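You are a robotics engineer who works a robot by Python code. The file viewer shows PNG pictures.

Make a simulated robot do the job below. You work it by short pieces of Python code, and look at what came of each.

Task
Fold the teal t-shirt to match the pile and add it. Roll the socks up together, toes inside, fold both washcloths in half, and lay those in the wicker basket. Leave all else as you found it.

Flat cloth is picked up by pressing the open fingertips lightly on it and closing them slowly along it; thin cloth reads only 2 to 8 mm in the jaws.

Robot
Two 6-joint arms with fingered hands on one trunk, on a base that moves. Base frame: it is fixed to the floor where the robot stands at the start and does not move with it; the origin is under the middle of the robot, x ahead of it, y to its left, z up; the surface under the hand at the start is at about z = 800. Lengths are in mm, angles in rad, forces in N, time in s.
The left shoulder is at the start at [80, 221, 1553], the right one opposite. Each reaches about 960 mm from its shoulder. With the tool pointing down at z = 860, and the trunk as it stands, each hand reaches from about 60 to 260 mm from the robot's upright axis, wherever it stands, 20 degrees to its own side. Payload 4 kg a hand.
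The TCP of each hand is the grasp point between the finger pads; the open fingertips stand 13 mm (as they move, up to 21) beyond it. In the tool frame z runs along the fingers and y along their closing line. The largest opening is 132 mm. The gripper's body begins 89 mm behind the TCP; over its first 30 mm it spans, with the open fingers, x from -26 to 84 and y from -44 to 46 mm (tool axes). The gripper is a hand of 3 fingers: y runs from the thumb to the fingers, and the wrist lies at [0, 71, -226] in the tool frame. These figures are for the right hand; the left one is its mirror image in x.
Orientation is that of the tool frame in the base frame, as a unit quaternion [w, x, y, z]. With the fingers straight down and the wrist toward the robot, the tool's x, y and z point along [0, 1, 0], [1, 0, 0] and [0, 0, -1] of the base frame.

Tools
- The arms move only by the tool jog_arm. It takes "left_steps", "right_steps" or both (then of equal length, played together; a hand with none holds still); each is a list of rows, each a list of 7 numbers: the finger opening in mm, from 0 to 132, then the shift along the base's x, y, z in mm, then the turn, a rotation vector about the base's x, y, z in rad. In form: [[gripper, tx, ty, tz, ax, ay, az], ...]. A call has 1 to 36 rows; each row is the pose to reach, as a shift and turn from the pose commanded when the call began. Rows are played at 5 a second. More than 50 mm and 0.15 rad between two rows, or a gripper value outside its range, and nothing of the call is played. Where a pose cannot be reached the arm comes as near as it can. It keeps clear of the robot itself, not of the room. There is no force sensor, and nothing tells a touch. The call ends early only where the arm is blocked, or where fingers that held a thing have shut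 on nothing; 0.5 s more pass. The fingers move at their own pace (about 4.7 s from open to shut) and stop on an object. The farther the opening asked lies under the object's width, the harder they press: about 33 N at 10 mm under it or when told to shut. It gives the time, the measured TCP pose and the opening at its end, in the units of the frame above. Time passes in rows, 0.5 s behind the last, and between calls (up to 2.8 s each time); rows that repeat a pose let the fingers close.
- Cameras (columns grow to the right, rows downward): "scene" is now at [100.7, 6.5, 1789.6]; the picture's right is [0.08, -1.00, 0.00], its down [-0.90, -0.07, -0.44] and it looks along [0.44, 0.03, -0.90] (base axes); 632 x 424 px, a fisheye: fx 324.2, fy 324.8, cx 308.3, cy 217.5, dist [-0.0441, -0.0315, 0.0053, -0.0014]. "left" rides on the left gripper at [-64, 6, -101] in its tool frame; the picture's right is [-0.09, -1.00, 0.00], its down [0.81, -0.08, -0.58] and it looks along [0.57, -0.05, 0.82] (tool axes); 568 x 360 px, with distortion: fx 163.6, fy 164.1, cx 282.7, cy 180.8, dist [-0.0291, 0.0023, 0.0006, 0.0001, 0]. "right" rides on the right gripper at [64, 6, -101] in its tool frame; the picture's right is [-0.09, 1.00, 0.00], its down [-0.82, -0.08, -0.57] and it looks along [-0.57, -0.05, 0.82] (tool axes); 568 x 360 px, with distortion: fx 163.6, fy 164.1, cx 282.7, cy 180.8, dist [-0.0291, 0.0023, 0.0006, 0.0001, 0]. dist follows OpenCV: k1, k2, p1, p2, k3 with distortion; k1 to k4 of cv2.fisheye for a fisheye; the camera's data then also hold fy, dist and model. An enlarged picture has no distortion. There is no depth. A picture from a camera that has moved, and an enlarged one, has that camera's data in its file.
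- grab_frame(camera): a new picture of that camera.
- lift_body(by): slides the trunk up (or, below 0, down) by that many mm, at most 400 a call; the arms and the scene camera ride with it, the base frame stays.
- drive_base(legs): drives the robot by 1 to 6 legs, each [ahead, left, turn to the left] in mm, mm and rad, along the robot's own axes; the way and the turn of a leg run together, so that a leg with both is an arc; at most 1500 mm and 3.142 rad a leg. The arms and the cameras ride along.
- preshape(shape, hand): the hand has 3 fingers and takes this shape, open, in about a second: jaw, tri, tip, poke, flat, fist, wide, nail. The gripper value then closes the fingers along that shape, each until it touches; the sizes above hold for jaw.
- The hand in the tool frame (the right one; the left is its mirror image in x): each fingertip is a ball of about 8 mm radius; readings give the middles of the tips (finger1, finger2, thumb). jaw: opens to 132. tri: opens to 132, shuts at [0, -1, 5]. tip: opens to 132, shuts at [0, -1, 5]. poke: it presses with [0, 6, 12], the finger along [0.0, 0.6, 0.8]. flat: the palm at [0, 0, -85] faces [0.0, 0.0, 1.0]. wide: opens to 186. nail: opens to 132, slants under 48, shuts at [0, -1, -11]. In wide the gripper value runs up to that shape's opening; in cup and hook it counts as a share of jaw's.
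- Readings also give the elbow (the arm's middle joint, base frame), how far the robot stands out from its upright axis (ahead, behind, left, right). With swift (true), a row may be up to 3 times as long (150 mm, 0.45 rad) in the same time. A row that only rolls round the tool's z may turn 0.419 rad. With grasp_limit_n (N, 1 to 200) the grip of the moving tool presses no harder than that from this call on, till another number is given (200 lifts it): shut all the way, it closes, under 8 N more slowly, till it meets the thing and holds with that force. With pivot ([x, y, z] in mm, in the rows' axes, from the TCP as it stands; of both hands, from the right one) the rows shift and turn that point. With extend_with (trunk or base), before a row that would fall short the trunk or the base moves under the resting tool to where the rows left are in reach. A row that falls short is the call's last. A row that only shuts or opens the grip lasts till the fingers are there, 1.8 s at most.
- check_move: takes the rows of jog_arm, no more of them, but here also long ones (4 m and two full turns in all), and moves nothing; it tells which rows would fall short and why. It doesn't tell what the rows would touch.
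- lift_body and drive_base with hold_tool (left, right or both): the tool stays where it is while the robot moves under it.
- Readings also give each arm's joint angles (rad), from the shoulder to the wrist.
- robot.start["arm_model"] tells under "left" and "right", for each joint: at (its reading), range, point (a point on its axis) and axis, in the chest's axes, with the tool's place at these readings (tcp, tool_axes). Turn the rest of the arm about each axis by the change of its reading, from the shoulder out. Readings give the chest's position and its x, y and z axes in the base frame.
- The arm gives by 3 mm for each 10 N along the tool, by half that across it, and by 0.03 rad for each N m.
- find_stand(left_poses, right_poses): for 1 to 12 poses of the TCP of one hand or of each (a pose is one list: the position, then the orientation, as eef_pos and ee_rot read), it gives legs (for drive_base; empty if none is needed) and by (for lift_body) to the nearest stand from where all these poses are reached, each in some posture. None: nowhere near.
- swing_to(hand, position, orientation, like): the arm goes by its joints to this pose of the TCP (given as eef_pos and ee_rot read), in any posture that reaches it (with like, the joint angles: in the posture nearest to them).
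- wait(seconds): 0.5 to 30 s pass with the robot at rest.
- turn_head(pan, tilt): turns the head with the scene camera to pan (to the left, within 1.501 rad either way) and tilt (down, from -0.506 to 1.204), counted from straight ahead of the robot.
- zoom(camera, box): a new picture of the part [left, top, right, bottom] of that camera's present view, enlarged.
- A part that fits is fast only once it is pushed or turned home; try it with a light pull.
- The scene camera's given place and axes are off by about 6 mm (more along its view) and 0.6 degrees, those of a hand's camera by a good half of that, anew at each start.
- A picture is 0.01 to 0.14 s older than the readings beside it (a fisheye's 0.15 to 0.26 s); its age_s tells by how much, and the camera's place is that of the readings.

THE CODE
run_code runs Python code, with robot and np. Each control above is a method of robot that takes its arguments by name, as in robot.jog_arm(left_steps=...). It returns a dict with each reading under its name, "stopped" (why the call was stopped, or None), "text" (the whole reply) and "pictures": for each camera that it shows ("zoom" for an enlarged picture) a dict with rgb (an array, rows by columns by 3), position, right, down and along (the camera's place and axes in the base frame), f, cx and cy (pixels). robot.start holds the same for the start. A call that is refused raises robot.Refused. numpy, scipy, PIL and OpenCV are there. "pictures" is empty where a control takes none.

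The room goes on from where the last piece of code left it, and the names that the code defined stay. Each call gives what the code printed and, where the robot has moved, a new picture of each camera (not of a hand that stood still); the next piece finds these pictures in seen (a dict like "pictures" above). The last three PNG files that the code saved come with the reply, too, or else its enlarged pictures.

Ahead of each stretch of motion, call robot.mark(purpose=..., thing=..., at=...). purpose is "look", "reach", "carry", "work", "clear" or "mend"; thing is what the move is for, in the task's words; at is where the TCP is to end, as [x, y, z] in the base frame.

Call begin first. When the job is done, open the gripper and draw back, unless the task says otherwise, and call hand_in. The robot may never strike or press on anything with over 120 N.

Request:
begin()

```text
The code runs in /workdir/runs/start0.
time: 0.0
left_eef_pos: [572.2, 368.6, 915.6]
left_ee_rot: [0.0, 0.707, 0.707, -0.001]
left_finger_gap: 131.8
left_shape: jaw
left_fingertips: [[-11.9, 74.0, 4.6], [12.8, 74.0, 5.8], [-0.4, -75.4, 3.7]]
left_joint angles: [0.257, 0.675, 0.0, 0.585, -0.176, -1.936, -0.264]
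left_elbow: [336.0, 288.0, 1284.0]
right_eef_pos: [559.0, -95.2, 916.3]
right_ee_rot: [0.0, 0.707, 0.707, -0.001]
right_finger_gap: 131.8
right_shape: jaw
right_fingertips: [[12.4, 73.5, 5.3], [-11.6, 74.3, 4.9], [-0.2, -75.1, 3.7]]
right_joint angles: [-0.225, 0.576, 0.0, 0.766, 0.159, -2.019, 0.243]
right_elbow: [310.0, -168.0, 1259.0]
trunk travel left (down, up): [-805.0, 35.0]
robot x, y, heading: [1.0, -4.3, 0.008]
stands out: [700.0, 290.0, 420.0, 300.0]
chest position: [5.2, 1.2, 1552.6]
chest axes: [[1.0, 0.0, -0.0034], [0.0, 1.0, -0.0008], [0.0034, 0.0008, 1.0]]
head pan, tilt: [0.079, 1.112]
at 0 s; pictures: scene, right, left
```

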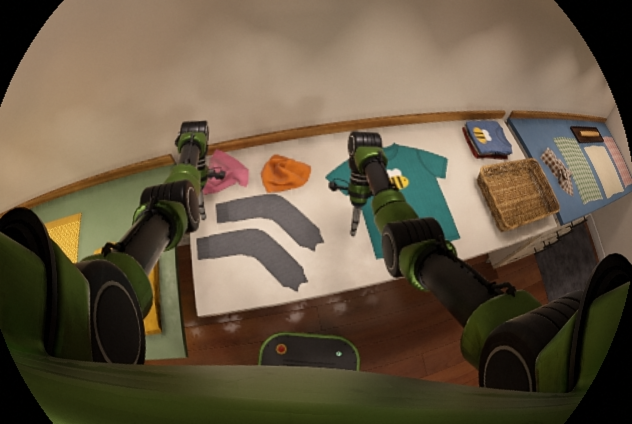

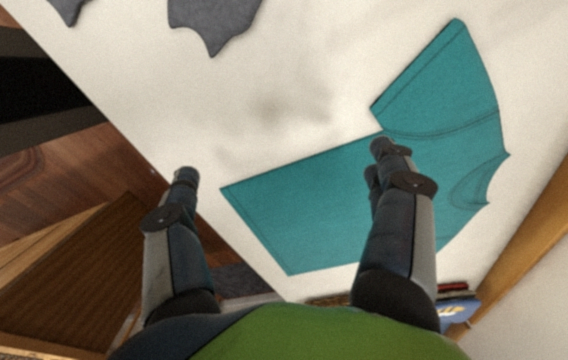

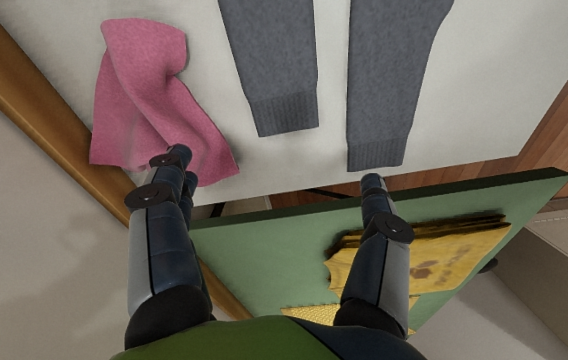

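```python
import json
print({k:(v if k!='pictures' else None) for k,v in robot.start.items() if k not in('text',)})
for c,p in robot.start['pictures'].items():
    print(c,{k:(v if k!='rgb' else v.shape) for k,v in p.items()})
r1=robot.zoom(camera='scene',box=[180,130,350,310])
r2=robot.zoom(camera='scene',box=[310,110,480,280])
r3=robot.zoom(camera='scene',box=[440,100,600,250])
print(r1['text'])
print({k:(v if k!='rgb' else v.shape) for k,v in r1['pictures']['zoom'].items()})
```

```text
{'stopped': None, 'time': 0.0, 'left_eef_pos': [572.2, 368.6, 915.6], 'left_ee_rot': [0.0, 0.707, 0.707, -0.001], 'left_finger_gap': 131.8, 'left_shape': 'jaw', 'left_fingertips': [[-11.9, 74.0, 4.6], [12.8, 74.0, 5.8], [-0.4, -75.4, 3.7]], 'left_joint angles': [0.257, 0.675, 0.0, 0.585, -0.176, -1.936, -0.264], 'left_elbow': [336.0, 288.0, 1284.0], 'right_eef_pos': [559.0, -95.2, 916.3], 'right_ee_rot': [0.0, 0.707, 0.707, -0.001], 'right_finger_gap': 131.8, 'right_shape': 'jaw', 'right_fingertips': [[12.4, 73.5, 5.3], [-11.6, 74.3, 4.9], [-0.2, -75.1, 3.7]], 'right_joint angles': [-0.225, 0.576, 0.0, 0.766, 0.159, -2.019, 0.243], 'right_elbow': [310.0, -168.0, 1259.0], 'trunk travel left (down, up)': [-805.0, 35.0], 'robot x, y, heading': [1.0, -4.3, 0.008], 'stands out': [700.0, 290.0, 420.0, 300.0], 'chest position': [5.2, 1.2, 1552.6], 'chest axes': [[1.0, 0.0, -0.0034], [0.0, 1.0, -0.0008], [0.0034, 0.0008, 1.0]], 'head pan, tilt': [0.079, 1.112], 'pictures': None, 'arm_model': {'left': {'at': [0.25726, 0.67614, 0.0, 0.58503, -0.17541, -1.93609, -0.26354], 'range': [[-1.8675, 1.8675], [-1.15192, 2.16421], [0.0, 0.0], [0.03491, 2.56563], [-2.86234, 2.86234], [-2.00713, 2.00713], [-3.00197, 3.00197]], 'point': [[74.4, 219.6, 104.2], [74.8, 219.7, 0.6], [143.2, 237.6, -86.9], [331.3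, 287.1, -267.3], [421.1, 310.7, -336.4], [635.6, 367.1, -406.5], [590.9, 367.2, -460.4]], 'axis': [[-0.0034, -0.0008, 1.0], [0.2544, -0.9671, 0.0001], [0.0, 0.0, 0.0], [0.2544, -0.9671, 0.0001], [-0.9221, -0.2426, 0.3013], [0.1996, -0.9656, -0.1663], [0.6389, -0.0004, 0.7693]], 'slides': [False, False, False, False, False, False, False], 'tcp': [566.0, 367.2, -632.5], 'tool_axes': [[0.0008, 1.0, -0.0001], [1.0, -0.0008, 0.0051], [0.0051, -0.0001, -1.0]]}, 'right': {'at': [-0.22497, 0.57509, 0.0, 0.76637, 0.15917, -2.02004, 0.2433], 'range': [[-1.8675, 1.8675], [-1.15192, 2.16421], [0.0, 0.0], [0.03491, 2.56563], [-2.86234, 2.86234], [-2.00713, 2.00713], [-3.00197, 3.00197]], 'point': [[74.4, -222.1, 103.8], [74.8, -222.0, 0.2], [134.8, -208.3, -94.0], [305.7, -169.2, -293.0], [401.3, -147.3, -354.5], [622.3, -96.7, -406.5], [577.6, -96.7, -460.4]], 'axis': [[0.0034, 0.0008, -1.0], [0.2231, -0.9748, 0.0], [0.0, 0.0, 0.0], [0.2231, -0.9748, 0.0], [0.95, 0.2174, -0.2239], [0.1856, -0.9704, -0.1545], [-0.6386, 0.0003, -0.7695]], 'slides': [False, False, False, False, False, False, False], 'tcp': [552.8, -96.6, -632.5], 'tool_axes': [[-0.0002, 1.0, 0.0006], [1.0, 0.0002, 0.0054], [0.0054, 0.0006, -1.0]]}}}
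scene {'position': array([ 100.7,    6.5, 1789.6]), 'right': array([ 7.870e-02, -9.969e-01,  5.000e-04]), 'down': array([-0.8953, -0.0709, -0.4397]), 'along': array([ 0.4384,  0.0342, -0.8981]), 'f': 324.2, 'cx': 308.3, 'cy': 217.5, 'fy': 324.8, 'dist': array([-0.0441, -0.0315,  0.0053, -0.0014]), 'model': 'fisheye', 'age_s': 0.26, 'rgb': (424, 632, 3)}
right {'position': array([ 565.2,  -31. , 1016.7]), 'right': array([ 0.9956, -0.0931, -0.0014]), 'down': array([-0.0752, -0.8136,  0.5766]), 'along': array([-0.0548, -0.574 , -0.817 ]), 'f': 163.6, 'cx': 282.7, 'cy': 180.8, 'fy': 164.1, 'dist': array([-0.0291,  0.0023,  0.0006,  0.0001,  0.    ]), 'model': 'radial', 'age_s': 0.119, 'rgb': (360, 568, 3)}
left {'position': array([ 578.2,  305. , 1017.2]), 'right': array([-0.9959, -0.0909,  0.0023]), 'down': array([-0.0732,  0.8161,  0.5733]), 'along': array([-0.0541,  0.5708, -0.8194]), 'f': 163.6, 'cx': 282.7, 'cy': 180.8, 'fy': 164.1, 'dist': array([-0.0291,  0.0023,  0.0006,  0.0001,  0.    ]), 'model': 'radial', 'age_s': 0.104, 'rgb': (360, 568, 3)}
3.19 times; it has an f, cx and cy of its own
{'position': array([ 100.7,    6.5, 1789.6]), 'right': array([ 7.870e-02, -9.969e-01,  5.000e-04]), 'down': array([-0.8953, -0.0709, -0.4397]), 'along': array([ 0.4384,  0.0342, -0.8981]), 'f': 1034.8, 'cx': 472.8, 'cy': 306.3, 'age_s': 0.26, 'rgb': (632, 632, 3)}
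at 0 s; pictures: 002_zoom.png, 003_zoom.png, 004_zoom.png
```

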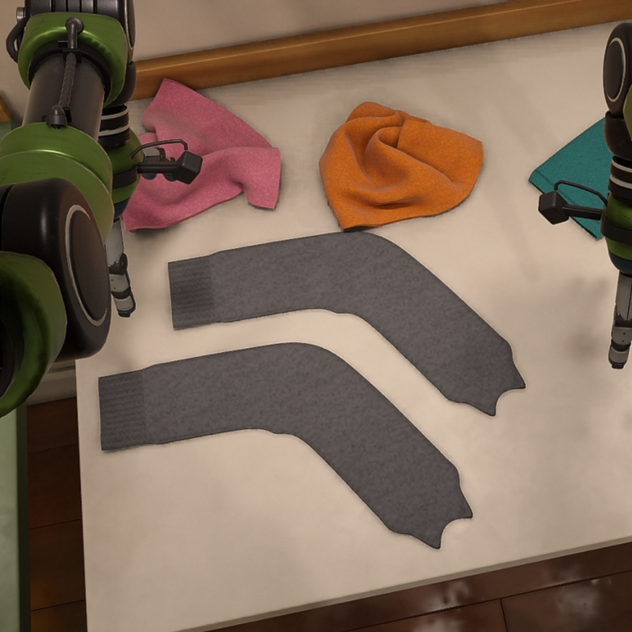

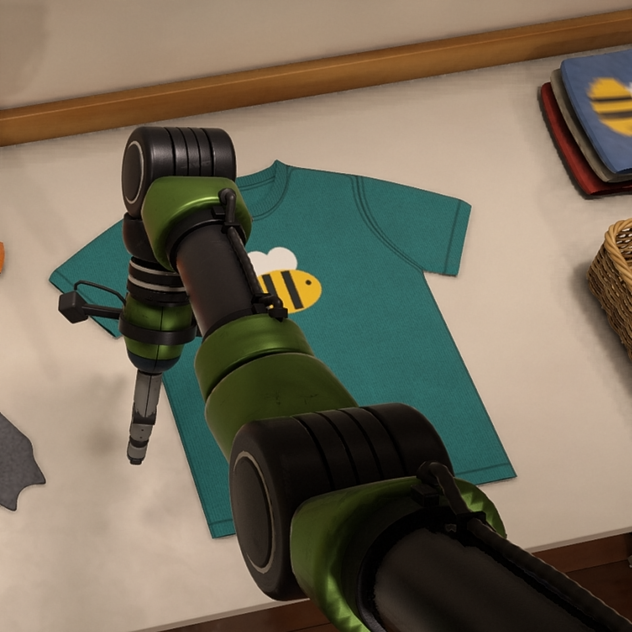

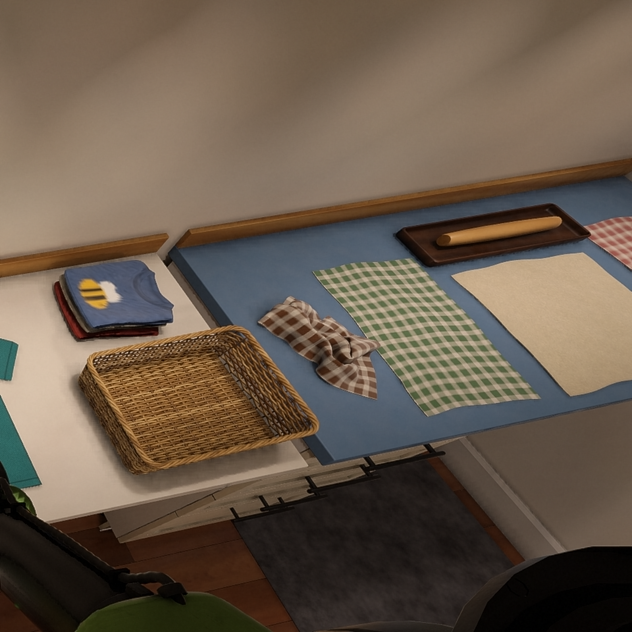

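```python
import cv2
from PIL import Image, ImageDraw
def proj(p,P):
    P=np.atleast_2d(np.array(P,float)); d=P-p['position']
    x=d@p['right']; y=d@p['down']; z=d@p['along']
    fx=p['f']; fy=p.get('fy',fx); m=p.get('model')
    if m=='fisheye':
        r=np.hypot(x,y); th=np.arctan2(r,z); k=p['dist']
        td=th*(1+k[0]*th**2+k[1]*th**4+k[2]*th**6+k[3]*th**8)
        s=td/np.maximum(r,1e-9); u=x*s; v=y*s
    else:
        z=np.where(z<1e-3,1e-3,z)
        u=x/z; v=y/z
        if m=='radial':
            k1,k2,p1,p2,k3=p['dist']; r2=u*u+v*v; r2c=np.minimum(r2,6)
            f=1+k1*r2c+k2*r2c**2+k3*r2c**3
            u,v=u*f+2*p1*u*v+p2*(r2+2*u*u), v*f+p1*(r2+2*v*v)+2*p2*u*v
    return np.stack([u*fx+p['cx'],v*fy+p['cy']],1)
def ray(p,uv):
    uv=np.atleast_2d(np.array(uv,float)); fx=p['f']; fy=p.get('fy',fx); m=p.get('model')
    K=np.array([[fx,0,p['cx']],[0,fy,p['cy']],[0,0,1.]])
    if m=='fisheye': n=cv2.fisheye.undistortPoints(uv[:,None,:],K,np.array(p['dist']))[:,0]
    elif m=='radial': n=cv2.undistortPoints(uv[:,None,:],K,np.array(p['dist']))[:,0]
    else: n=(uv-[p['cx'],p['cy']])/[fx,fy]
    d=n[:,:1]*p['right']+n[:,1:]*p['down']+p['along']
    return d/np.linalg.norm(d,axis=1,keepdims=True)
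def onz(p,uv,z=800):
    d=ray(p,uv); t=(z-p['position'][2])/d[:,2]
    return p['position']+d*t[:,None]
def tri(obs):
    A=np.zeros((3,3));b=np.zeros(3)
    for p,uv in obs:
        d=ray(p,uv)[0];M=np.eye(3)-np.outer(d,d);A+=M;b+=M@p['position']
    X=np.linalg.solve(A,b)
    return X,[float(np.linalg.norm(np.cross(X-p['position'],ray(p,uv)[0]))) for p,uv in obs]
def topmap(ps,x0,x1,y0,y1,z=800,s=2.0,name=None,grid=50,pts=None):
    # up = +x, left=+y
    if isinstance(ps,dict): ps=[ps]
    H=int((x1-x0)*s);W=int((y1-y0)*s)
    X=x1-np.arange(H)/s;Y=y1-np.arange(W)/s
    XX,YY=np.meshgrid(X,Y,indexing='ij')
    P=np.stack([XX.ravel(),YY.ravel(),np.full(XX.size,z)],1)
    out=np.zeros((H,W,3),np.uint8)
    for p in ps:
        uv=proj(p,P).reshape(H,W,2).astype(np.float32)
        im=cv2.remap(np.ascontiguousarray(p['rgb']),uv[...,0],uv[...,1],cv2.INTER_CUBIC)
        h,w=p['rgb'].shape[:2]
        ok=(uv[...,0]>=0)&(uv[...,0]<=w-1)&(uv[...,1]>=0)&(uv[...,1]<=h-1)
        out[ok]=im[ok]
    raw=out.copy()
    if name:
        I=Image.fromarray(out);D=ImageDraw.Draw(I,'RGBA')
        if grid:
            for x in range(int(np.ceil(x0/grid))*grid,int(x1)+1,grid):
                D.line([(0,(x1-x)*s),(W,(x1-x)*s)],fill=(255,255,255,70));D.text((2,(x1-x)*s-11),str(x),fill=(255,255,0,255))
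            for y in range(int(np.ceil(y0/grid))*grid,int(y1)+1,grid):
                D.line([((y1-y)*s,0),((y1-y)*s,H)],fill=(255,255,255,70));D.text(((y1-y)*s+2,2),str(y),fill=(255,255,0,255))
        if pts is not None:
            for q in pts:
                u=(y1-q[1])*s;v=(x1-q[0])*s;D.ellipse([u-3,v-3,u+3,v+3],outline=(255,0,0,255))
        I.save(name)
    return raw
Z1,Z2,Z3=[r['pictures']['zoom'] for r in (r1,r2,r3)]
S0=robot.start['pictures']['scene'];R0=robot.start['pictures']['right'];L0=robot.start['pictures']['left']
topmap([S0,Z1,Z2,Z3],150,850,-1000,500,s=1.0,name='map0.png')
rp=robot.zoom(camera='scene',box=[455,110,520,170]);ZP=rp['pictures']['zoom']
Image.fromarray(ZP['rgb']).save('pile.png')
rw=robot.zoom(camera='scene',box=[195,130,320,220]);ZW=rw['pictures']['zoom']
Image.fromarray(ZW['rgb']).save('wash.png')
```

```text
at 0 s; pictures: map0.png, pile.png, wash.png
```

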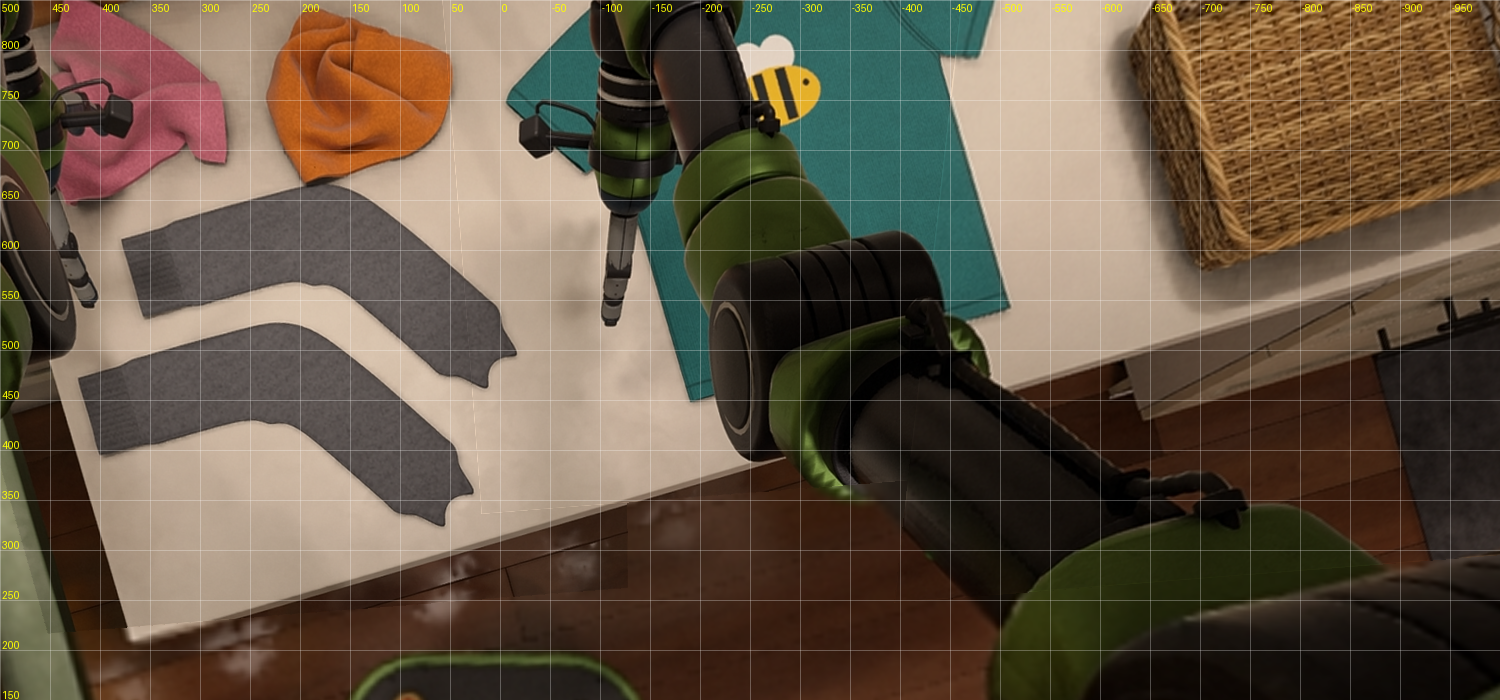

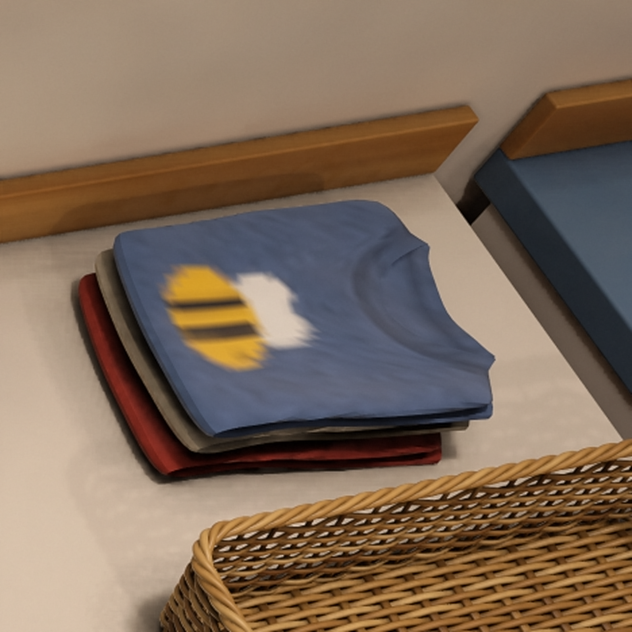

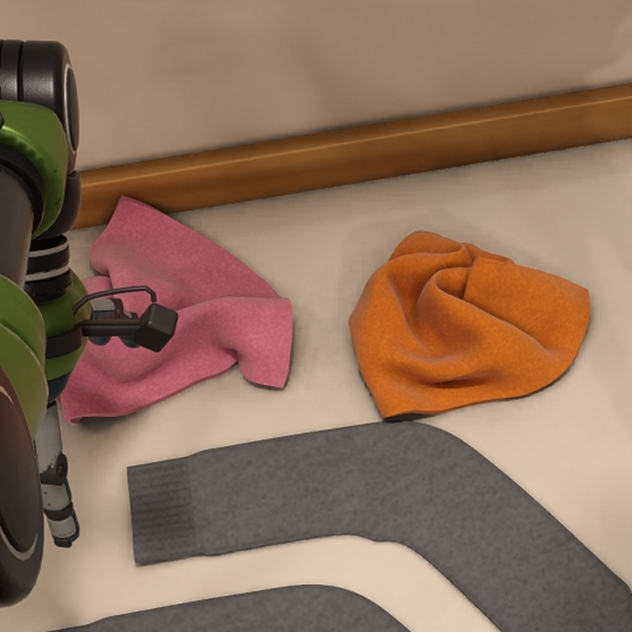

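```python
for n,o in dict(hemL=[(Z2,(211.5,537.5)),(R0,(220,188))],hemR=[(Z2,(517,477)),(R0,(287,276))],slv=[(Z2,(49.5,280)),(R0,(457,17))],
   cuffA1=[(Z1,(168,263)),(L0,(259,137))],cuffA2=[(Z1,(174,329)),(L0,(318,126))],cuffB1=[(Z1,(99,377)),(L0,(347,172))],cuffB2=[(Z1,(103,450)),(L0,(402,165))],
   toe=[(Z1,(525,387)),(R0,(212,57))]).items():
    X,e=tri(o);print(n,X.round(1),np.round(e,1),[onz(p,uv)[0].round(0) for p,uv in o])
topmap([S0,Z1,Z2,Z3,ZP],150,1250,-1100,500,s=0.9,name='map0.png')
```

```text
hemL [ 446.8 -187.2  803.7] [1.6 1.6] [array([ 449., -189.,  800.]), array([ 444., -188.,  800.])]
hemR [ 535.9 -507.4  802.3] [4.2 4.2] [array([ 541., -511.,  800.]), array([ 532., -507.,  800.])]
slv [749.2  -4.5 792.5] [3.8 3.8] [array([748.,  -7., 800.]), array([739.,  -3., 800.])]
cuffA1 [600.4 375.2 819.6] [3.7 3.7] [array([610., 379., 800.]), array([603., 387., 800.])]
cuffA2 [528.5 357.4 809.1] [4.5 4.5] [array([532., 356., 800.]), array([525., 365., 800.])]
cuffB1 [470.  421.2 809.5] [3.3 3.3] [array([473., 422., 800.]), array([465., 431., 800.])]
cuffB2 [393.5 400.2 810. ] [4.7 4.7] [array([396., 399., 800.]), array([383., 410., 800.])]
toe [492.9 -15.7 808.2] [0.5 0.5] [array([496., -16., 800.]), array([490., -15., 800.])]
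at 0 s; pictures: map0.png
```

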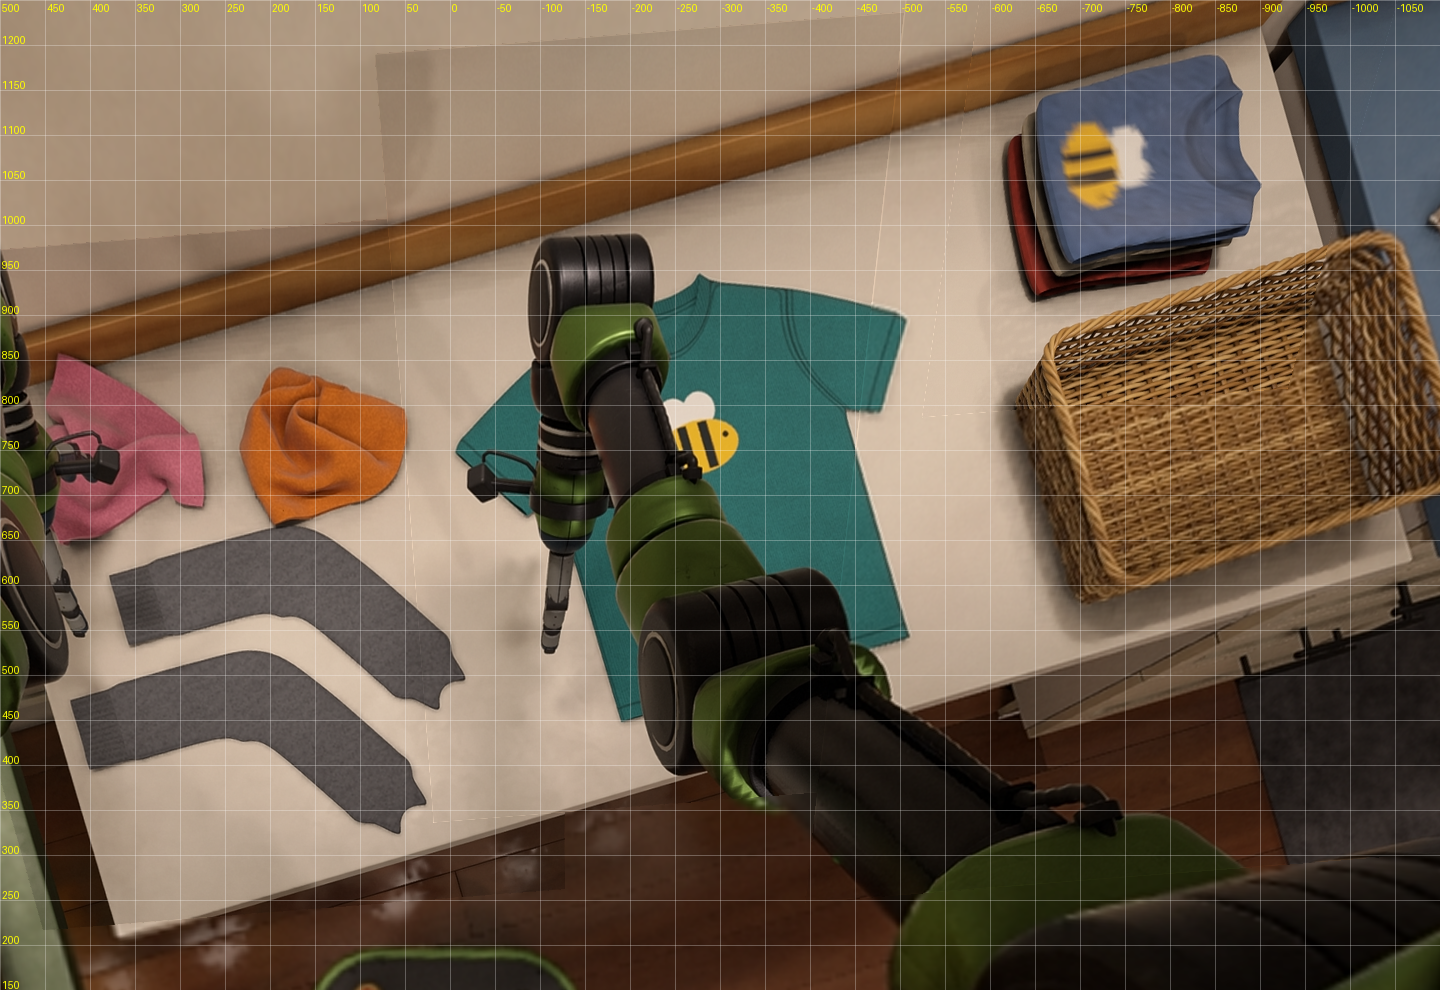

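```python
def zm(cam,box,name=None):
    p=robot.zoom(camera=cam,box=box)['pictures']['zoom']
    if name: Image.fromarray(p['rgb']).save(name)
    return p
def bright(p,name,g=0.6):
    Image.fromarray((255*(p['rgb']/255.)**g).astype(np.uint8)).save(name)
a=zm('scene',[150,250,470,420]);bright(a,'a.png')
b=zm('right',[0,60,300,360]);bright(b,'b.png')
c=zm('scene',[440,190,632,340]);bright(c,'c.png')
for z in (200,300,400): print(z,onz(S0,[(310,333),(262,345),(357,345),(259,362),(360,365)],z).round(0).tolist())
```

```text
200 [[256.0, 10.0, 200.0], [173.0, 237.0, 200.0], [209.0, -223.0, 200.0], [85.0, 243.0, 200.0], [107.0, -244.0, 200.0]]
300 [[247.0, 10.0, 300.0], [168.0, 223.0, 300.0], [202.0, -209.0, 300.0], [86.0, 228.0, 300.0], [107.0, -228.0, 300.0]]
400 [[237.0, 9.0, 400.0], [164.0, 208.0, 400.0], [195.0, -194.0, 400.0], [87.0, 214.0, 400.0], [106.0, -213.0, 400.0]]
at 0 s; pictures: a.png, b.png, c.png
```

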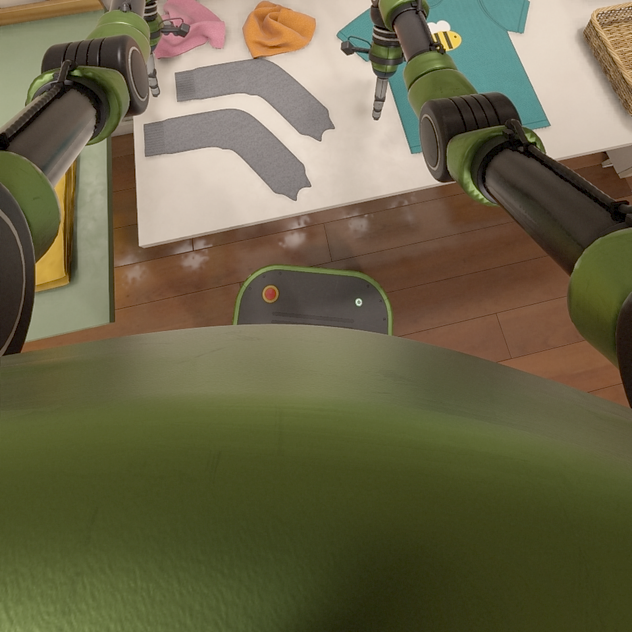

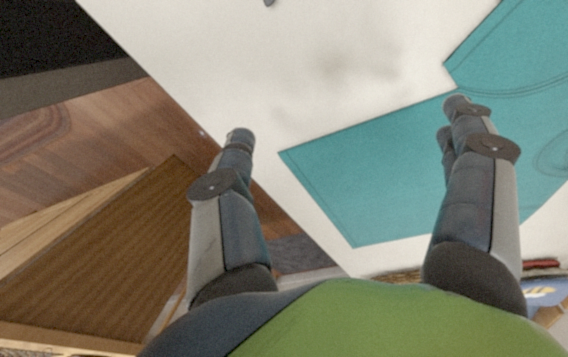

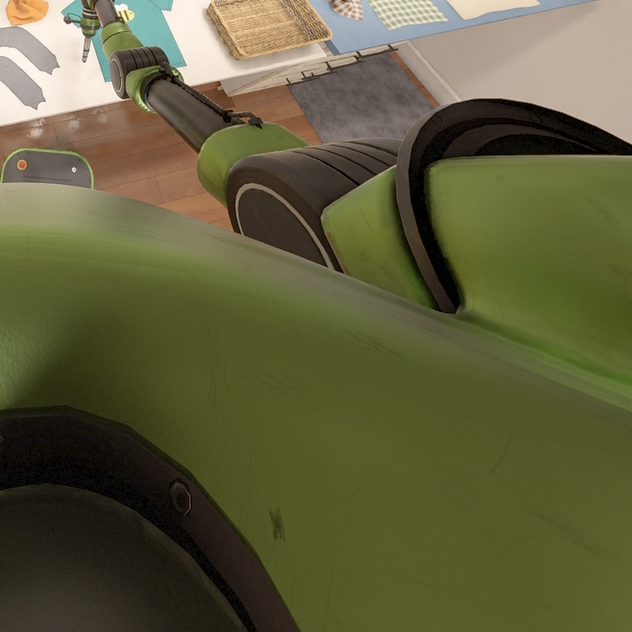

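```python
from scipy.spatial.transform import Rotation as Rot
TH=np.arctan2(402,1438);U=np.array([np.cos(TH),np.sin(TH),0]);V=np.array([-np.sin(TH),np.cos(TH),0]);RT=np.stack([U,V,[0,0,1]],1)
def B(p): return np.array(p,float)@RT.T   # table -> base
def T(p): return np.array(p,float)@RT     # base -> table
def tmap(ps,u0,u1,v0,v1,z=801,s=2.0,name=None,grid=50,pts=None,g=1.0):
    if isinstance(ps,dict): ps=[ps]
    q=[]
    for p in ps:
        p=dict(p)
        for k in('position','right','down','along'): p[k]=T(p[k])
        if g!=1: p['rgb']=(255*(p['rgb']/255.)**g).astype(np.uint8)
        q.append(p)
    return topmap(q,u0,u1,v0,v1,z,s,name,grid,pts)
def tz(p,uv,z=801): return T(onz(p,uv,z))
tmap([R0,S0],-900,1200,-2400,900,z=0,s=0.4,name='a.png',grid=200,g=0.6)
tmap([R0],-900,1200,-2400,900,z=0,s=0.4,name='b.png',grid=200,g=0.6)
tmap([S0,Z1,Z2,Z3,ZP],200,1000,-1300,400,s=0.9,name='c.png')
AM=robot.start['arm_model']
IDX=[0,1,3,4,5,6]
def fk(h,q):
    m=AM[h];R=np.eye(3);t=np.zeros(3);pts=[];axs=[]
    for i in IDX:
        a=np.array(m['axis'][i]);a=a/np.linalg.norm(a);p=np.array(m['point'][i])
        pts.append(R@p+t);axs.append(R@a)
        Ri=Rot.from_rotvec(a*(q[i]-m['at'][i])).as_matrix()
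        t=R@(p-Ri@p)+t;R=R@Ri
    return R@np.array(m['tcp'])+t,R@np.array(m['tool_axes']).T,np.array(pts),np.array(axs)
def ik(h,p,R,q0,it=40):
    q=np.array(q0,float);lim=np.array(AM[h]['range'])
    for k in range(it):
        pp,RR,pts,axs=fk(h,q)
        e=np.r_[(p-pp)/300,Rot.from_matrix(R@RR.T).as_rotvec()]
        if np.linalg.norm(e)<1e-4:break
        J=np.r_[np.cross(axs,pp-pts).T/300,axs.T]
        dq=J.T@np.linalg.solve(J@J.T+1e-4*np.eye(6),e)
        dq*=min(1,0.4/np.abs(dq).max())
        q[IDX]+=dq
    return q,np.linalg.norm(e),np.minimum(q-lim[:,0],lim[:,1]-q)[IDX]
for h in('left','right'):
    p,R,pts,axs=fk(h,np.zeros(7));print(h,p.round(0),R.round(2).T.tolist(),pts.round(0).tolist(),axs.round(2).tolist())
```

```text
left [ 169.  220. -934.] [[0.0, 1.0, 0.0], [0.76, -0.0, 0.65], [0.65, 0.0, -0.76]] [[74.0, 220.0, 104.0], [75.0, 220.0, 1.0], [114.0, 220.0, -374.0], [76.0, 220.0, -484.0], [77.0, 220.0, -716.0], [78.0, 220.0, -786.0]] [[-0.0, -0.0, 1.0], [-0.0, -1.0, -0.0], [-0.0, -1.0, -0.0], [-0.0, -0.0, 1.0], [-0.0, -1.0, -0.0], [-0.0, -0.0, 1.0]]
right [ 169. -221. -935.] [[0.0, 1.0, 0.0], [0.76, -0.0, 0.65], [0.65, 0.0, -0.76]] [[74.0, -222.0, 104.0], [75.0, -222.0, 0.0], [114.0, -222.0, -375.0], [76.0, -222.0, -484.0], [77.0, -221.0, -717.0], [78.0, -221.0, -787.0]] [[0.0, 0.0, -1.0], [0.0, -1.0, -0.0], [0.0, -1.0, -0.0], [0.0, 0.0, -1.0], [-0.0, -1.0, -0.0], [0.0, 0.0, -1.0]]
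at 0 s; pictures: a.png, b.png, c.png
```

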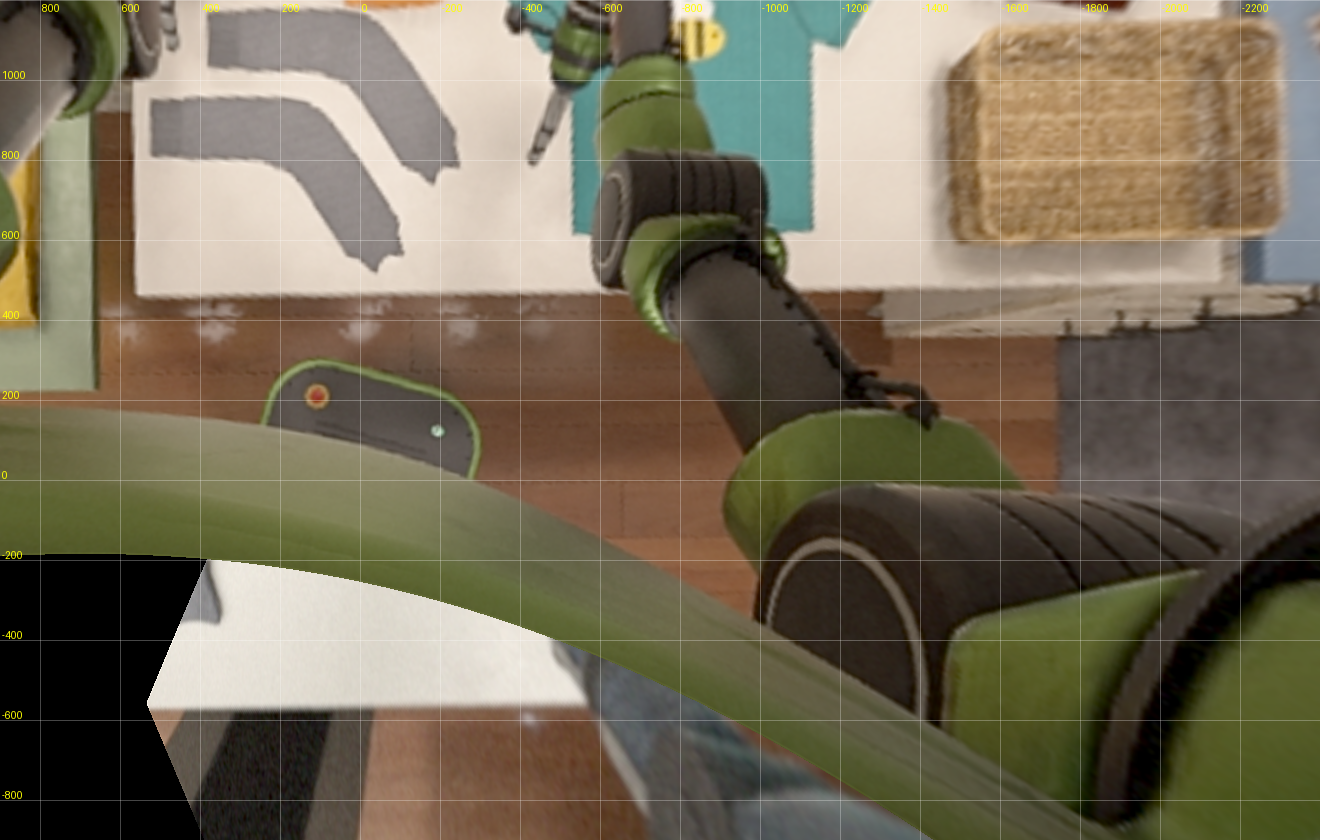

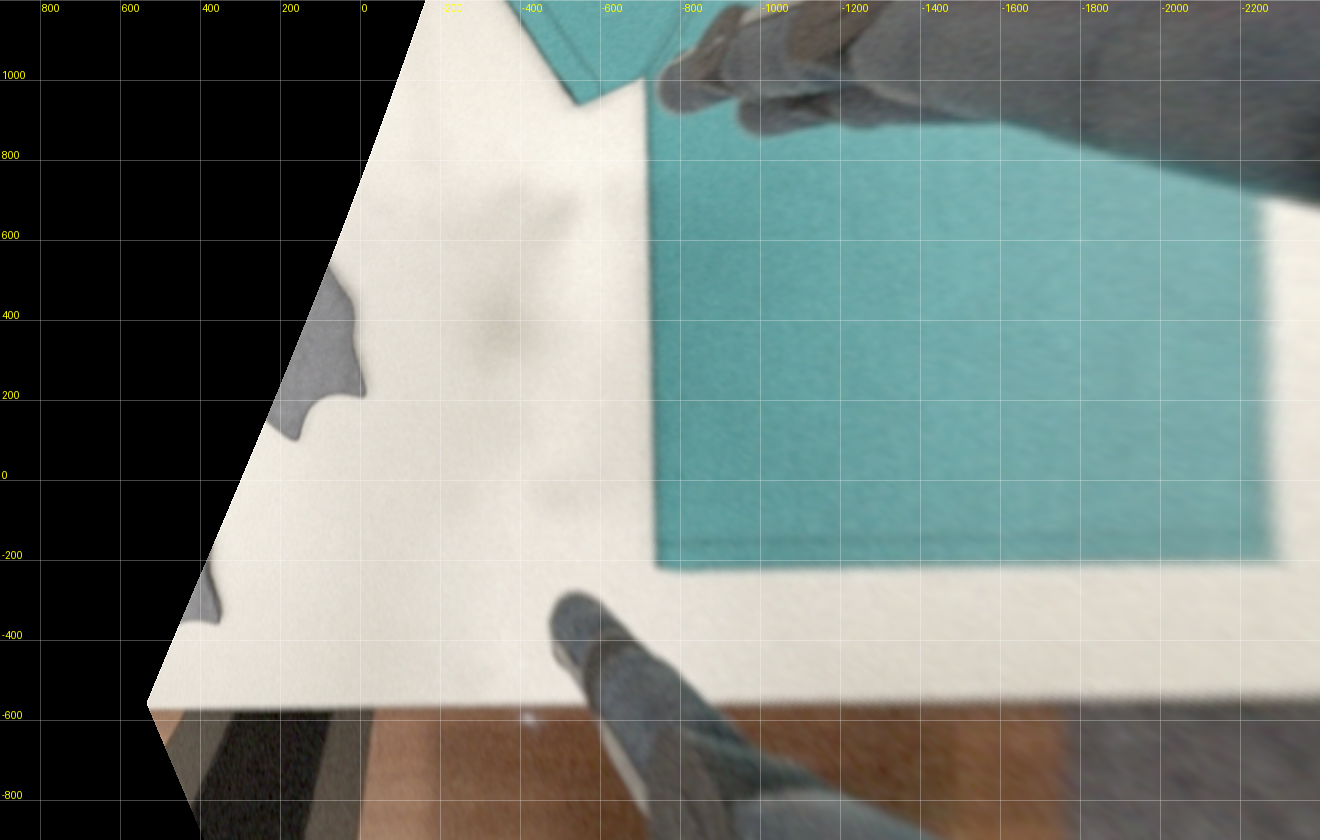

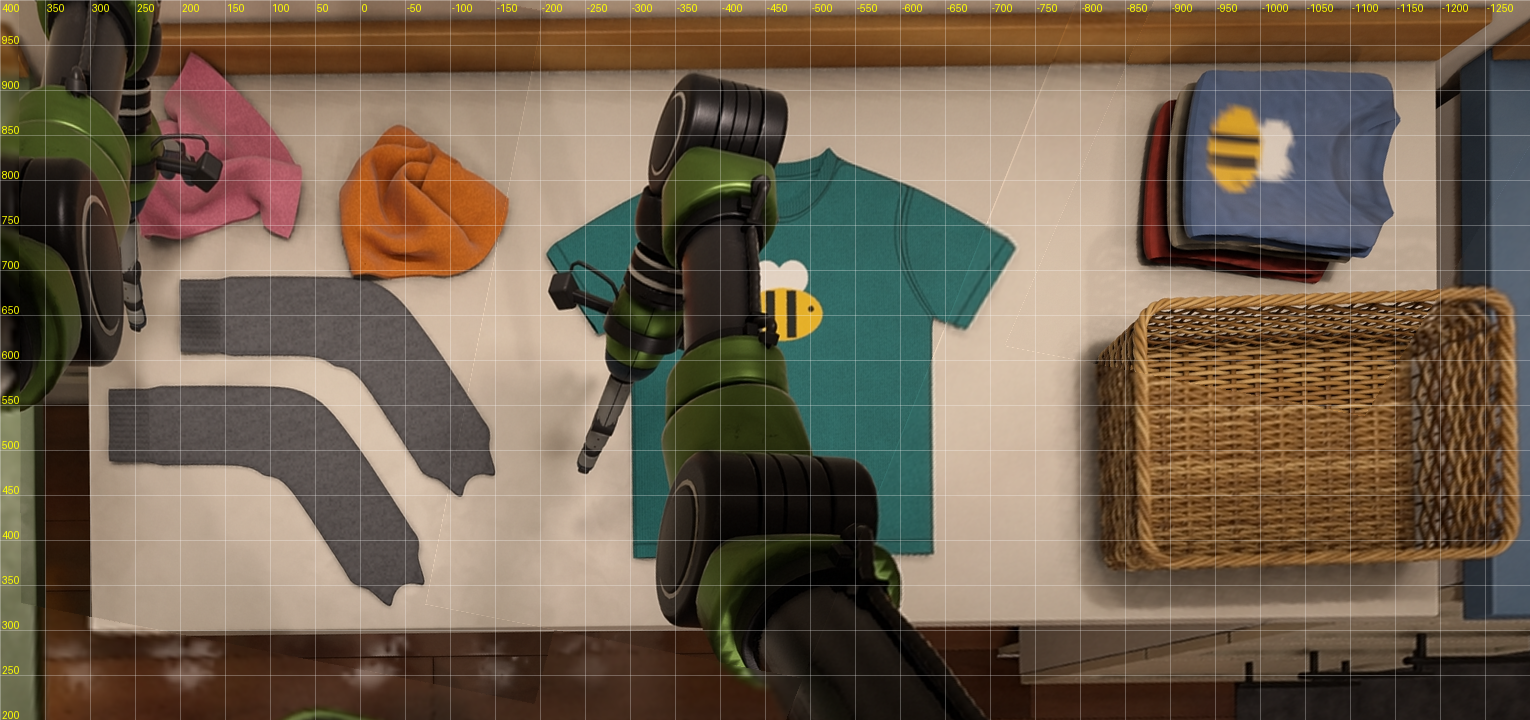

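```python
TH=0.283;U=np.array([np.cos(TH),np.sin(TH),0]);V=np.array([-np.sin(TH),np.cos(TH),0]);RT=np.stack([U,V,[0,0,1]],1)
RD=np.array([[0,1,0],[1,0,0],[0,0,-1.]]).T
def Rz(a): return Rot.from_euler('z',a,degrees=True).as_matrix()
def Rx(a): return Rot.from_euler('x',a,degrees=True).as_matrix()
def Ry(a): return Rot.from_euler('y',a,degrees=True).as_matrix()
def ori(psi,ty=0,tx=0): return Rz(psi)@RD@Ry(ty)@Rx(tx)
# analytic-ish multi start IK in chest frame
def ik_all(h,p,R):
    m=AM[h];lim=np.array(m['range'])
    p0,R0_,pts,axs=fk(h,np.zeros(7))
    w=p+R@(R0_.T@(pts[4]-p0))
    sg=1 if h=='left' else -1
    d=w-pts[1];out=[]
    yaw=np.arctan2(d[1],d[0]);r=np.hypot(d[0],d[1])
    a=pts[2]-pts[1];b=pts[4]-pts[2];la=np.hypot(a[0],a[2]);lb=np.hypot(b[0],b[2]);a0=np.arctan2(a[0],-a[2]);b0=np.arctan2(b[0],-b[2])
    D=np.hypot(r,d[2]);c=(D*D-la*la-lb*lb)/(2*la*lb)
    if abs(c)>1: return []
    e=np.arccos(c);ph=np.arctan2(r,-d[2])-np.arctan2(lb*np.sin(e),la+lb*np.cos(e))
    q2=ph-a0;q4=e-(b0-a0)
    Rf=Rot.from_euler('z',yaw).as_matrix()@Rot.from_euler('y',-(q2+q4)).as_matrix()
    M=Rf.T@R@R0_.T
    A,Bq,C=Rot.from_matrix(M).as_euler('ZYZ')
    wr=lambda x:(x+np.pi)%(2*np.pi)-np.pi
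    for (A_,B_,C_) in((A,Bq,C),(wr(A+np.pi),-Bq,wr(C+np.pi))):
        q=np.array([sg*yaw,q2,0,q4,sg*A_,-B_,sg*C_])
        mg=np.minimum(q-lim[:,0],lim[:,1]-q)[IDX]
        out.append((q,mg))
    return out
import warnings;warnings.filterwarnings('ignore')
for h in('left','right'):
    print(ik_all(h,np.array(AM[h]['tcp']),np.array(AM[h]['tool_axes']).T)[0][0].round(2),AM[h]['at'])
for dz in(0,-150,-300):
  print('trunk',dz)
  for psi in(-135,-90,-45,0,45,90,135,180):
    row=[]
    for x in range(200,850,50):
        s=ik_all('left',np.array([x,150,815-1553-dz]),ori(psi))
        row.append('  -  ' if not s else '%5.2f'%s[0][1].min())
    print('%4d'%psi,' '.join(row))
print('    ',' '.join('%5d'%x for x in range(200,850,50)))
```

```text
[ 0.26  0.68  0.    0.59 -0.18 -1.94 -0.26] [0.25726, 0.67614, 0.0, 0.58503, -0.17541, -1.93609, -0.26354]
[-0.23  0.58  0.    0.77  0.16 -2.02  0.24] [-0.22497, 0.57509, 0.0, 0.76637, 0.15917, -2.02004, 0.2433]
trunk 0
-135  0.61  0.69  0.78  0.86  0.90  0.94  0.99  0.88  0.54   -     -     -     -  
 -90  0.25  0.30  0.34  0.38  0.42  0.47  0.54  0.47   -     -     -     -     -  
 -45  0.09  0.08  0.08  0.10  0.13  0.20  0.33   -     -     -     -     -     -  
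   0  0.12  0.07  0.05  0.05  0.08  0.14  0.32   -     -     -     -     -     -  
  45  0.34  0.29  0.26  0.25  0.26  0.30  0.38   -     -     -     -     -     -  
  90  0.58  0.70  0.69  0.67  0.66  0.67  0.71  0.67   -     -     -     -     -  
 135  0.47  0.58  0.70  0.82  0.91  0.92  0.94  0.96  0.67   -     -     -     -  
 180  0.50  0.58  0.61  0.44  0.32  0.25  0.20  0.18  0.17   -     -     -     -  
trunk -150
-135  0.31  0.39  0.45  0.53  0.56  0.59  0.62  0.67  0.72  0.80  0.76   -     -  
 -90 -0.11 -0.06 -0.01  0.02  0.06  0.10  0.15  0.21  0.29  0.40   -     -     -  
 -45 -0.33 -0.34 -0.34 -0.33 -0.30 -0.26 -0.21 -0.13 -0.01   -     -     -     -  
   0 -0.29 -0.35 -0.38 -0.39 -0.39 -0.36 -0.30 -0.22 -0.07   -     -     -     -  
  45 -0.01 -0.07 -0.11 -0.13 -0.13 -0.11 -0.08 -0.03  0.07   -     -     -     -  
  90  0.33  0.40  0.36  0.34  0.32  0.33  0.34  0.38  0.43  0.51   -     -     -  
 135  0.29  0.33  0.40  0.48  0.58  0.64  0.65  0.67  0.70  0.74  0.81   -     -  
 180  0.30  0.33  0.38  0.25  0.17  0.12  0.09  0.06  0.04  0.03  0.03  0.05   -  
trunk -300
-135 -0.07 -0.01  0.07  0.16  0.19  0.23  0.27  0.32  0.38  0.45  0.54  0.66  0.36
 -90 -0.50 -0.42 -0.36 -0.31 -0.26 -0.21 -0.16 -0.10 -0.03  0.06  0.17   -     -  
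 -45 -0.80 -0.78 -0.75 -0.72 -0.67 -0.62 -0.57 -0.50 -0.41 -0.28 -0.03   -     -  
   0 -0.73 -0.79 -0.82 -0.82 -0.80 -0.77 -0.71 -0.64 -0.54 -0.39   -     -     -  
  45 -0.38 -0.43 -0.46 -0.47 -0.46 -0.44 -0.41 -0.36 -0.29 -0.20 -0.02   -     -  
  90 -0.09 -0.01  0.01 -0.01 -0.01  0.00  0.03  0.06  0.12  0.18  0.27  0.44   -  
 135 -0.15 -0.09 -0.01  0.10  0.22  0.35  0.42  0.45  0.49  0.53  0.58  0.64  0.55
 180 -0.14 -0.09 -0.02  0.08  0.08  0.05  0.02  0.01 -0.00 -0.01 -0.02 -0.02 -0.01
       200   250   300   350   400   450   500   550   600   650   700   750   800
at 0 s; pictures: none, as the robot has not moved
```

```python
tab={}
for n,(p,uv) in dict(hemL=(Z2,(211.5,537.5)),hemR=(Z2,(517,477)),slvL=(Z2,(49.5,280)),slvR=(Z2,(471,205)),slvR2=(Z2,(457,277)),pitR=(Z2,(424,272)),colR=(Z2,(277,160)),seamR=(Z2,(362,176)),hemL_h=(R0,(220,188)),hemR_h=(R0,(287,276)),slvL_h=(R0,(457,17)),slvL2_h=(R0,(370,107)),colL_h=(R0,(510,154)),colR_h=(R0,(490,204))).items():
    tab[n]=tz(p,uv)[0];print(n,tab[n].round(0))
ST=dict(robot.start)
def upd(r):
    global ST
    for k,v in r.items():
        if k not in('pictures',): ST[k]=v
    return r
def leg_to(u,v,hd):
    x,y,h=ST['robot x, y, heading'];d=B([u,v,0])[:2]-[x,y]
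    c,s=np.cos(h),np.sin(h);d=np.array([c*d[0]+s*d[1],-s*d[0]+c*d[1]]);th=TH+hd-h
    if abs(th)>1e-4:
        Vm=np.array([[np.sin(th),-(1-np.cos(th))],[1-np.cos(th),np.sin(th)]])/th;d=np.linalg.solve(Vm,d)
    return [float(d[0]),float(d[1]),float(th)]
def basepose():
    x,y,h=ST['robot x, y, heading'];return np.r_[T([x,y,0])[:2],h-TH]
lg=leg_to(135,-475,0);print(lg)
robot.mark(purpose='reach',thing='teal t-shirt',at=B([694,-570,916]).tolist())
r=upd(robot.drive_base(legs=[lg]));print(r['text']);print(basepose())
```

```text
hemL [ 378. -307.  801.]
hemR [ 377. -641.  801.]
slvL [ 715. -215.  801.]
slvR [ 717. -737.  801.]
slvR2 [ 624. -679.  801.]
pitR [ 638. -644.  801.]
colR [ 829. -530.  801.]
seamR [ 785. -624.  801.]
hemL_h [ 375. -304.  801.]
hemR_h [ 371. -633.  801.]
slvL_h [ 708. -209.  801.]
slvL2_h [ 619. -265.  801.]
colL_h [ 816. -409.  801.]
colR_h [ 821. -521.  801.]
[199.09349995379344, -449.0267853874941, 0.27499999999999997]
time: 3.5
left_eef_pos: [705.2, 106.5, 916.1]
left_ee_rot: [0.0, 0.602, 0.799, -0.002]
left_finger_gap: 131.8
left_shape: jaw
left_fingertips: [[-11.9, 74.0, 4.6], [12.8, 74.0, 5.8], [-0.4, -75.4, 3.7]]
left_joint angles: [0.257, 0.677, 0.0, 0.585, -0.175, -1.937, -0.264]
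left_elbow: [499.0, -35.0, 1284.0]
right_eef_pos: [820.4, -342.8, 916.2]
right_ee_rot: [0.0, 0.602, 0.799, -0.002]
right_finger_gap: 131.8
right_shape: jaw
right_fingertips: [[12.4, 73.5, 5.3], [-11.6, 74.3, 4.9], [-0.2, -75.1, 3.7]]
right_joint angles: [-0.225, 0.576, 0.0, 0.766, 0.159, -2.021, 0.244]
right_elbow: [601.0, -481.0, 1259.0]
trunk travel left (down, up): [-805.0, 35.0]
robot x, y, heading: [253.9, -406.7, 0.278]
stands out: [700.0, 290.0, 420.0, 310.0]
chest position: [262.0, -403.3, 1552.6]
chest axes: [[0.9611, 0.2761, -0.0038], [-0.2761, 0.9611, 0.0], [0.0036, 0.001, 1.0]]
head pan, tilt: [0.079, 1.112]
[ 1.30234459e+02 -4.61420725e+02 -5.00000000e-03]
at 3 s; pictures: scene, right, left
```

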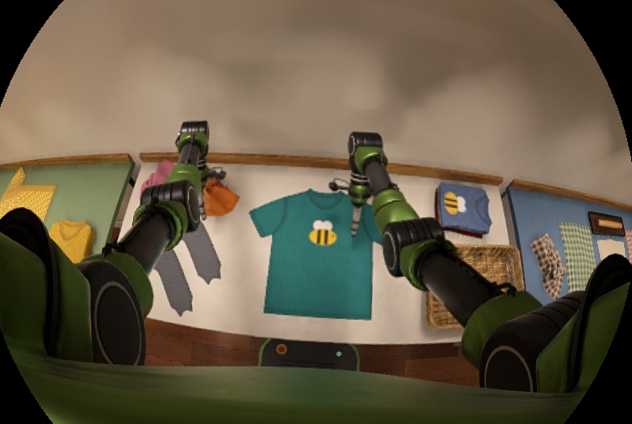

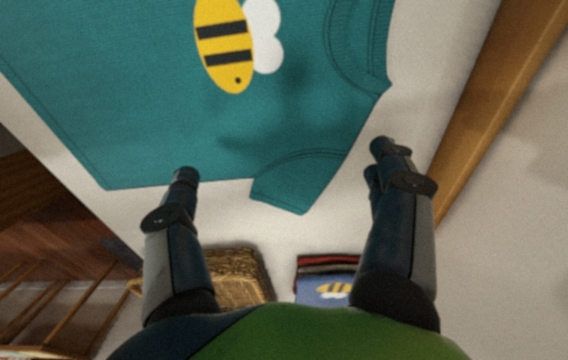

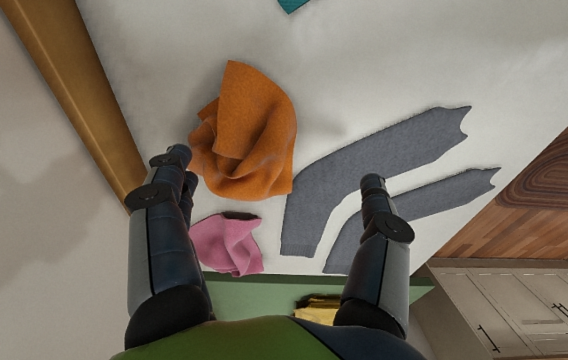

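```python
S1,R1,L1=seen['scene'],seen['right'],seen['left']
ZS1=zm('scene',[243,178,393,328],'a.png')
ZP1=zm('scene',[428,175,500,247],'b.png')
ZPR=zm('right',[270,235,380,320],'c.png')
```

```text
at 3 s; pictures: a.png, b.png, c.png
```

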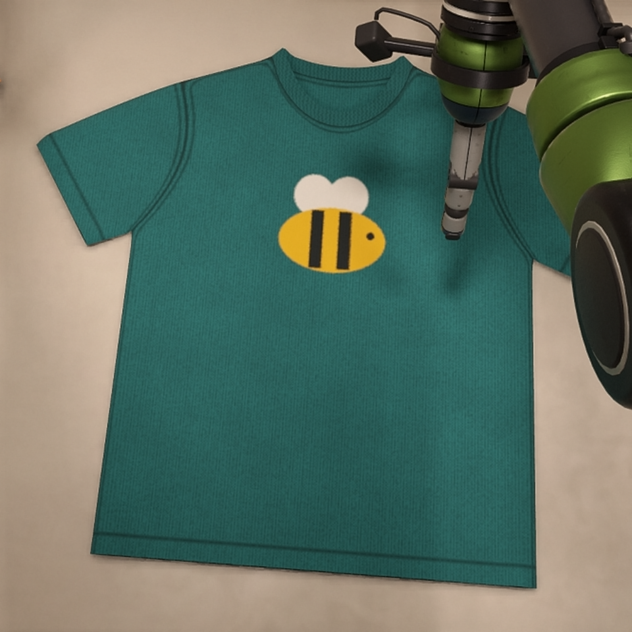

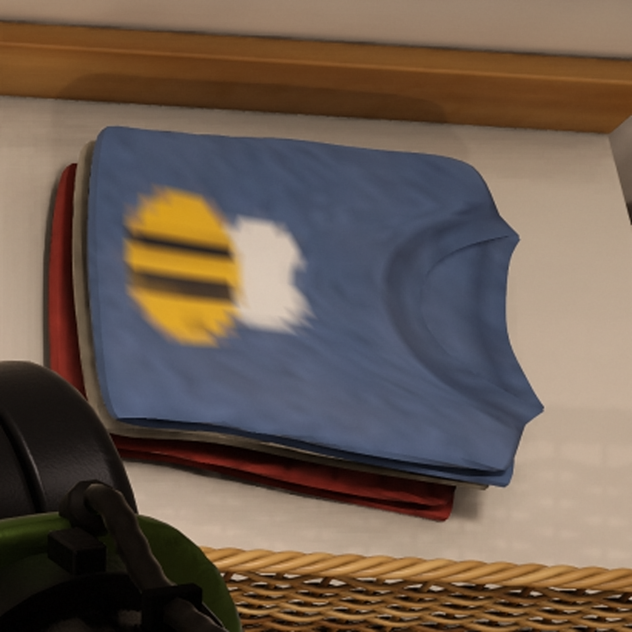

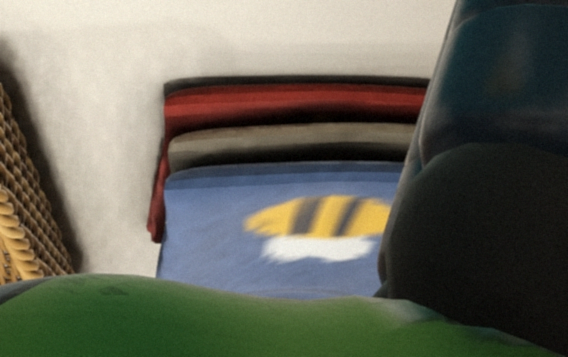

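```python
ZR1=zm('right',[190,40,410,225],'a.png')
ZL1=zm('left',[190,0,510,280],'b.png')
ZS1b=zm('scene',[135,150,305,320],'c.png')
```

```text
at 3 s; pictures: a.png, b.png, c.png
```

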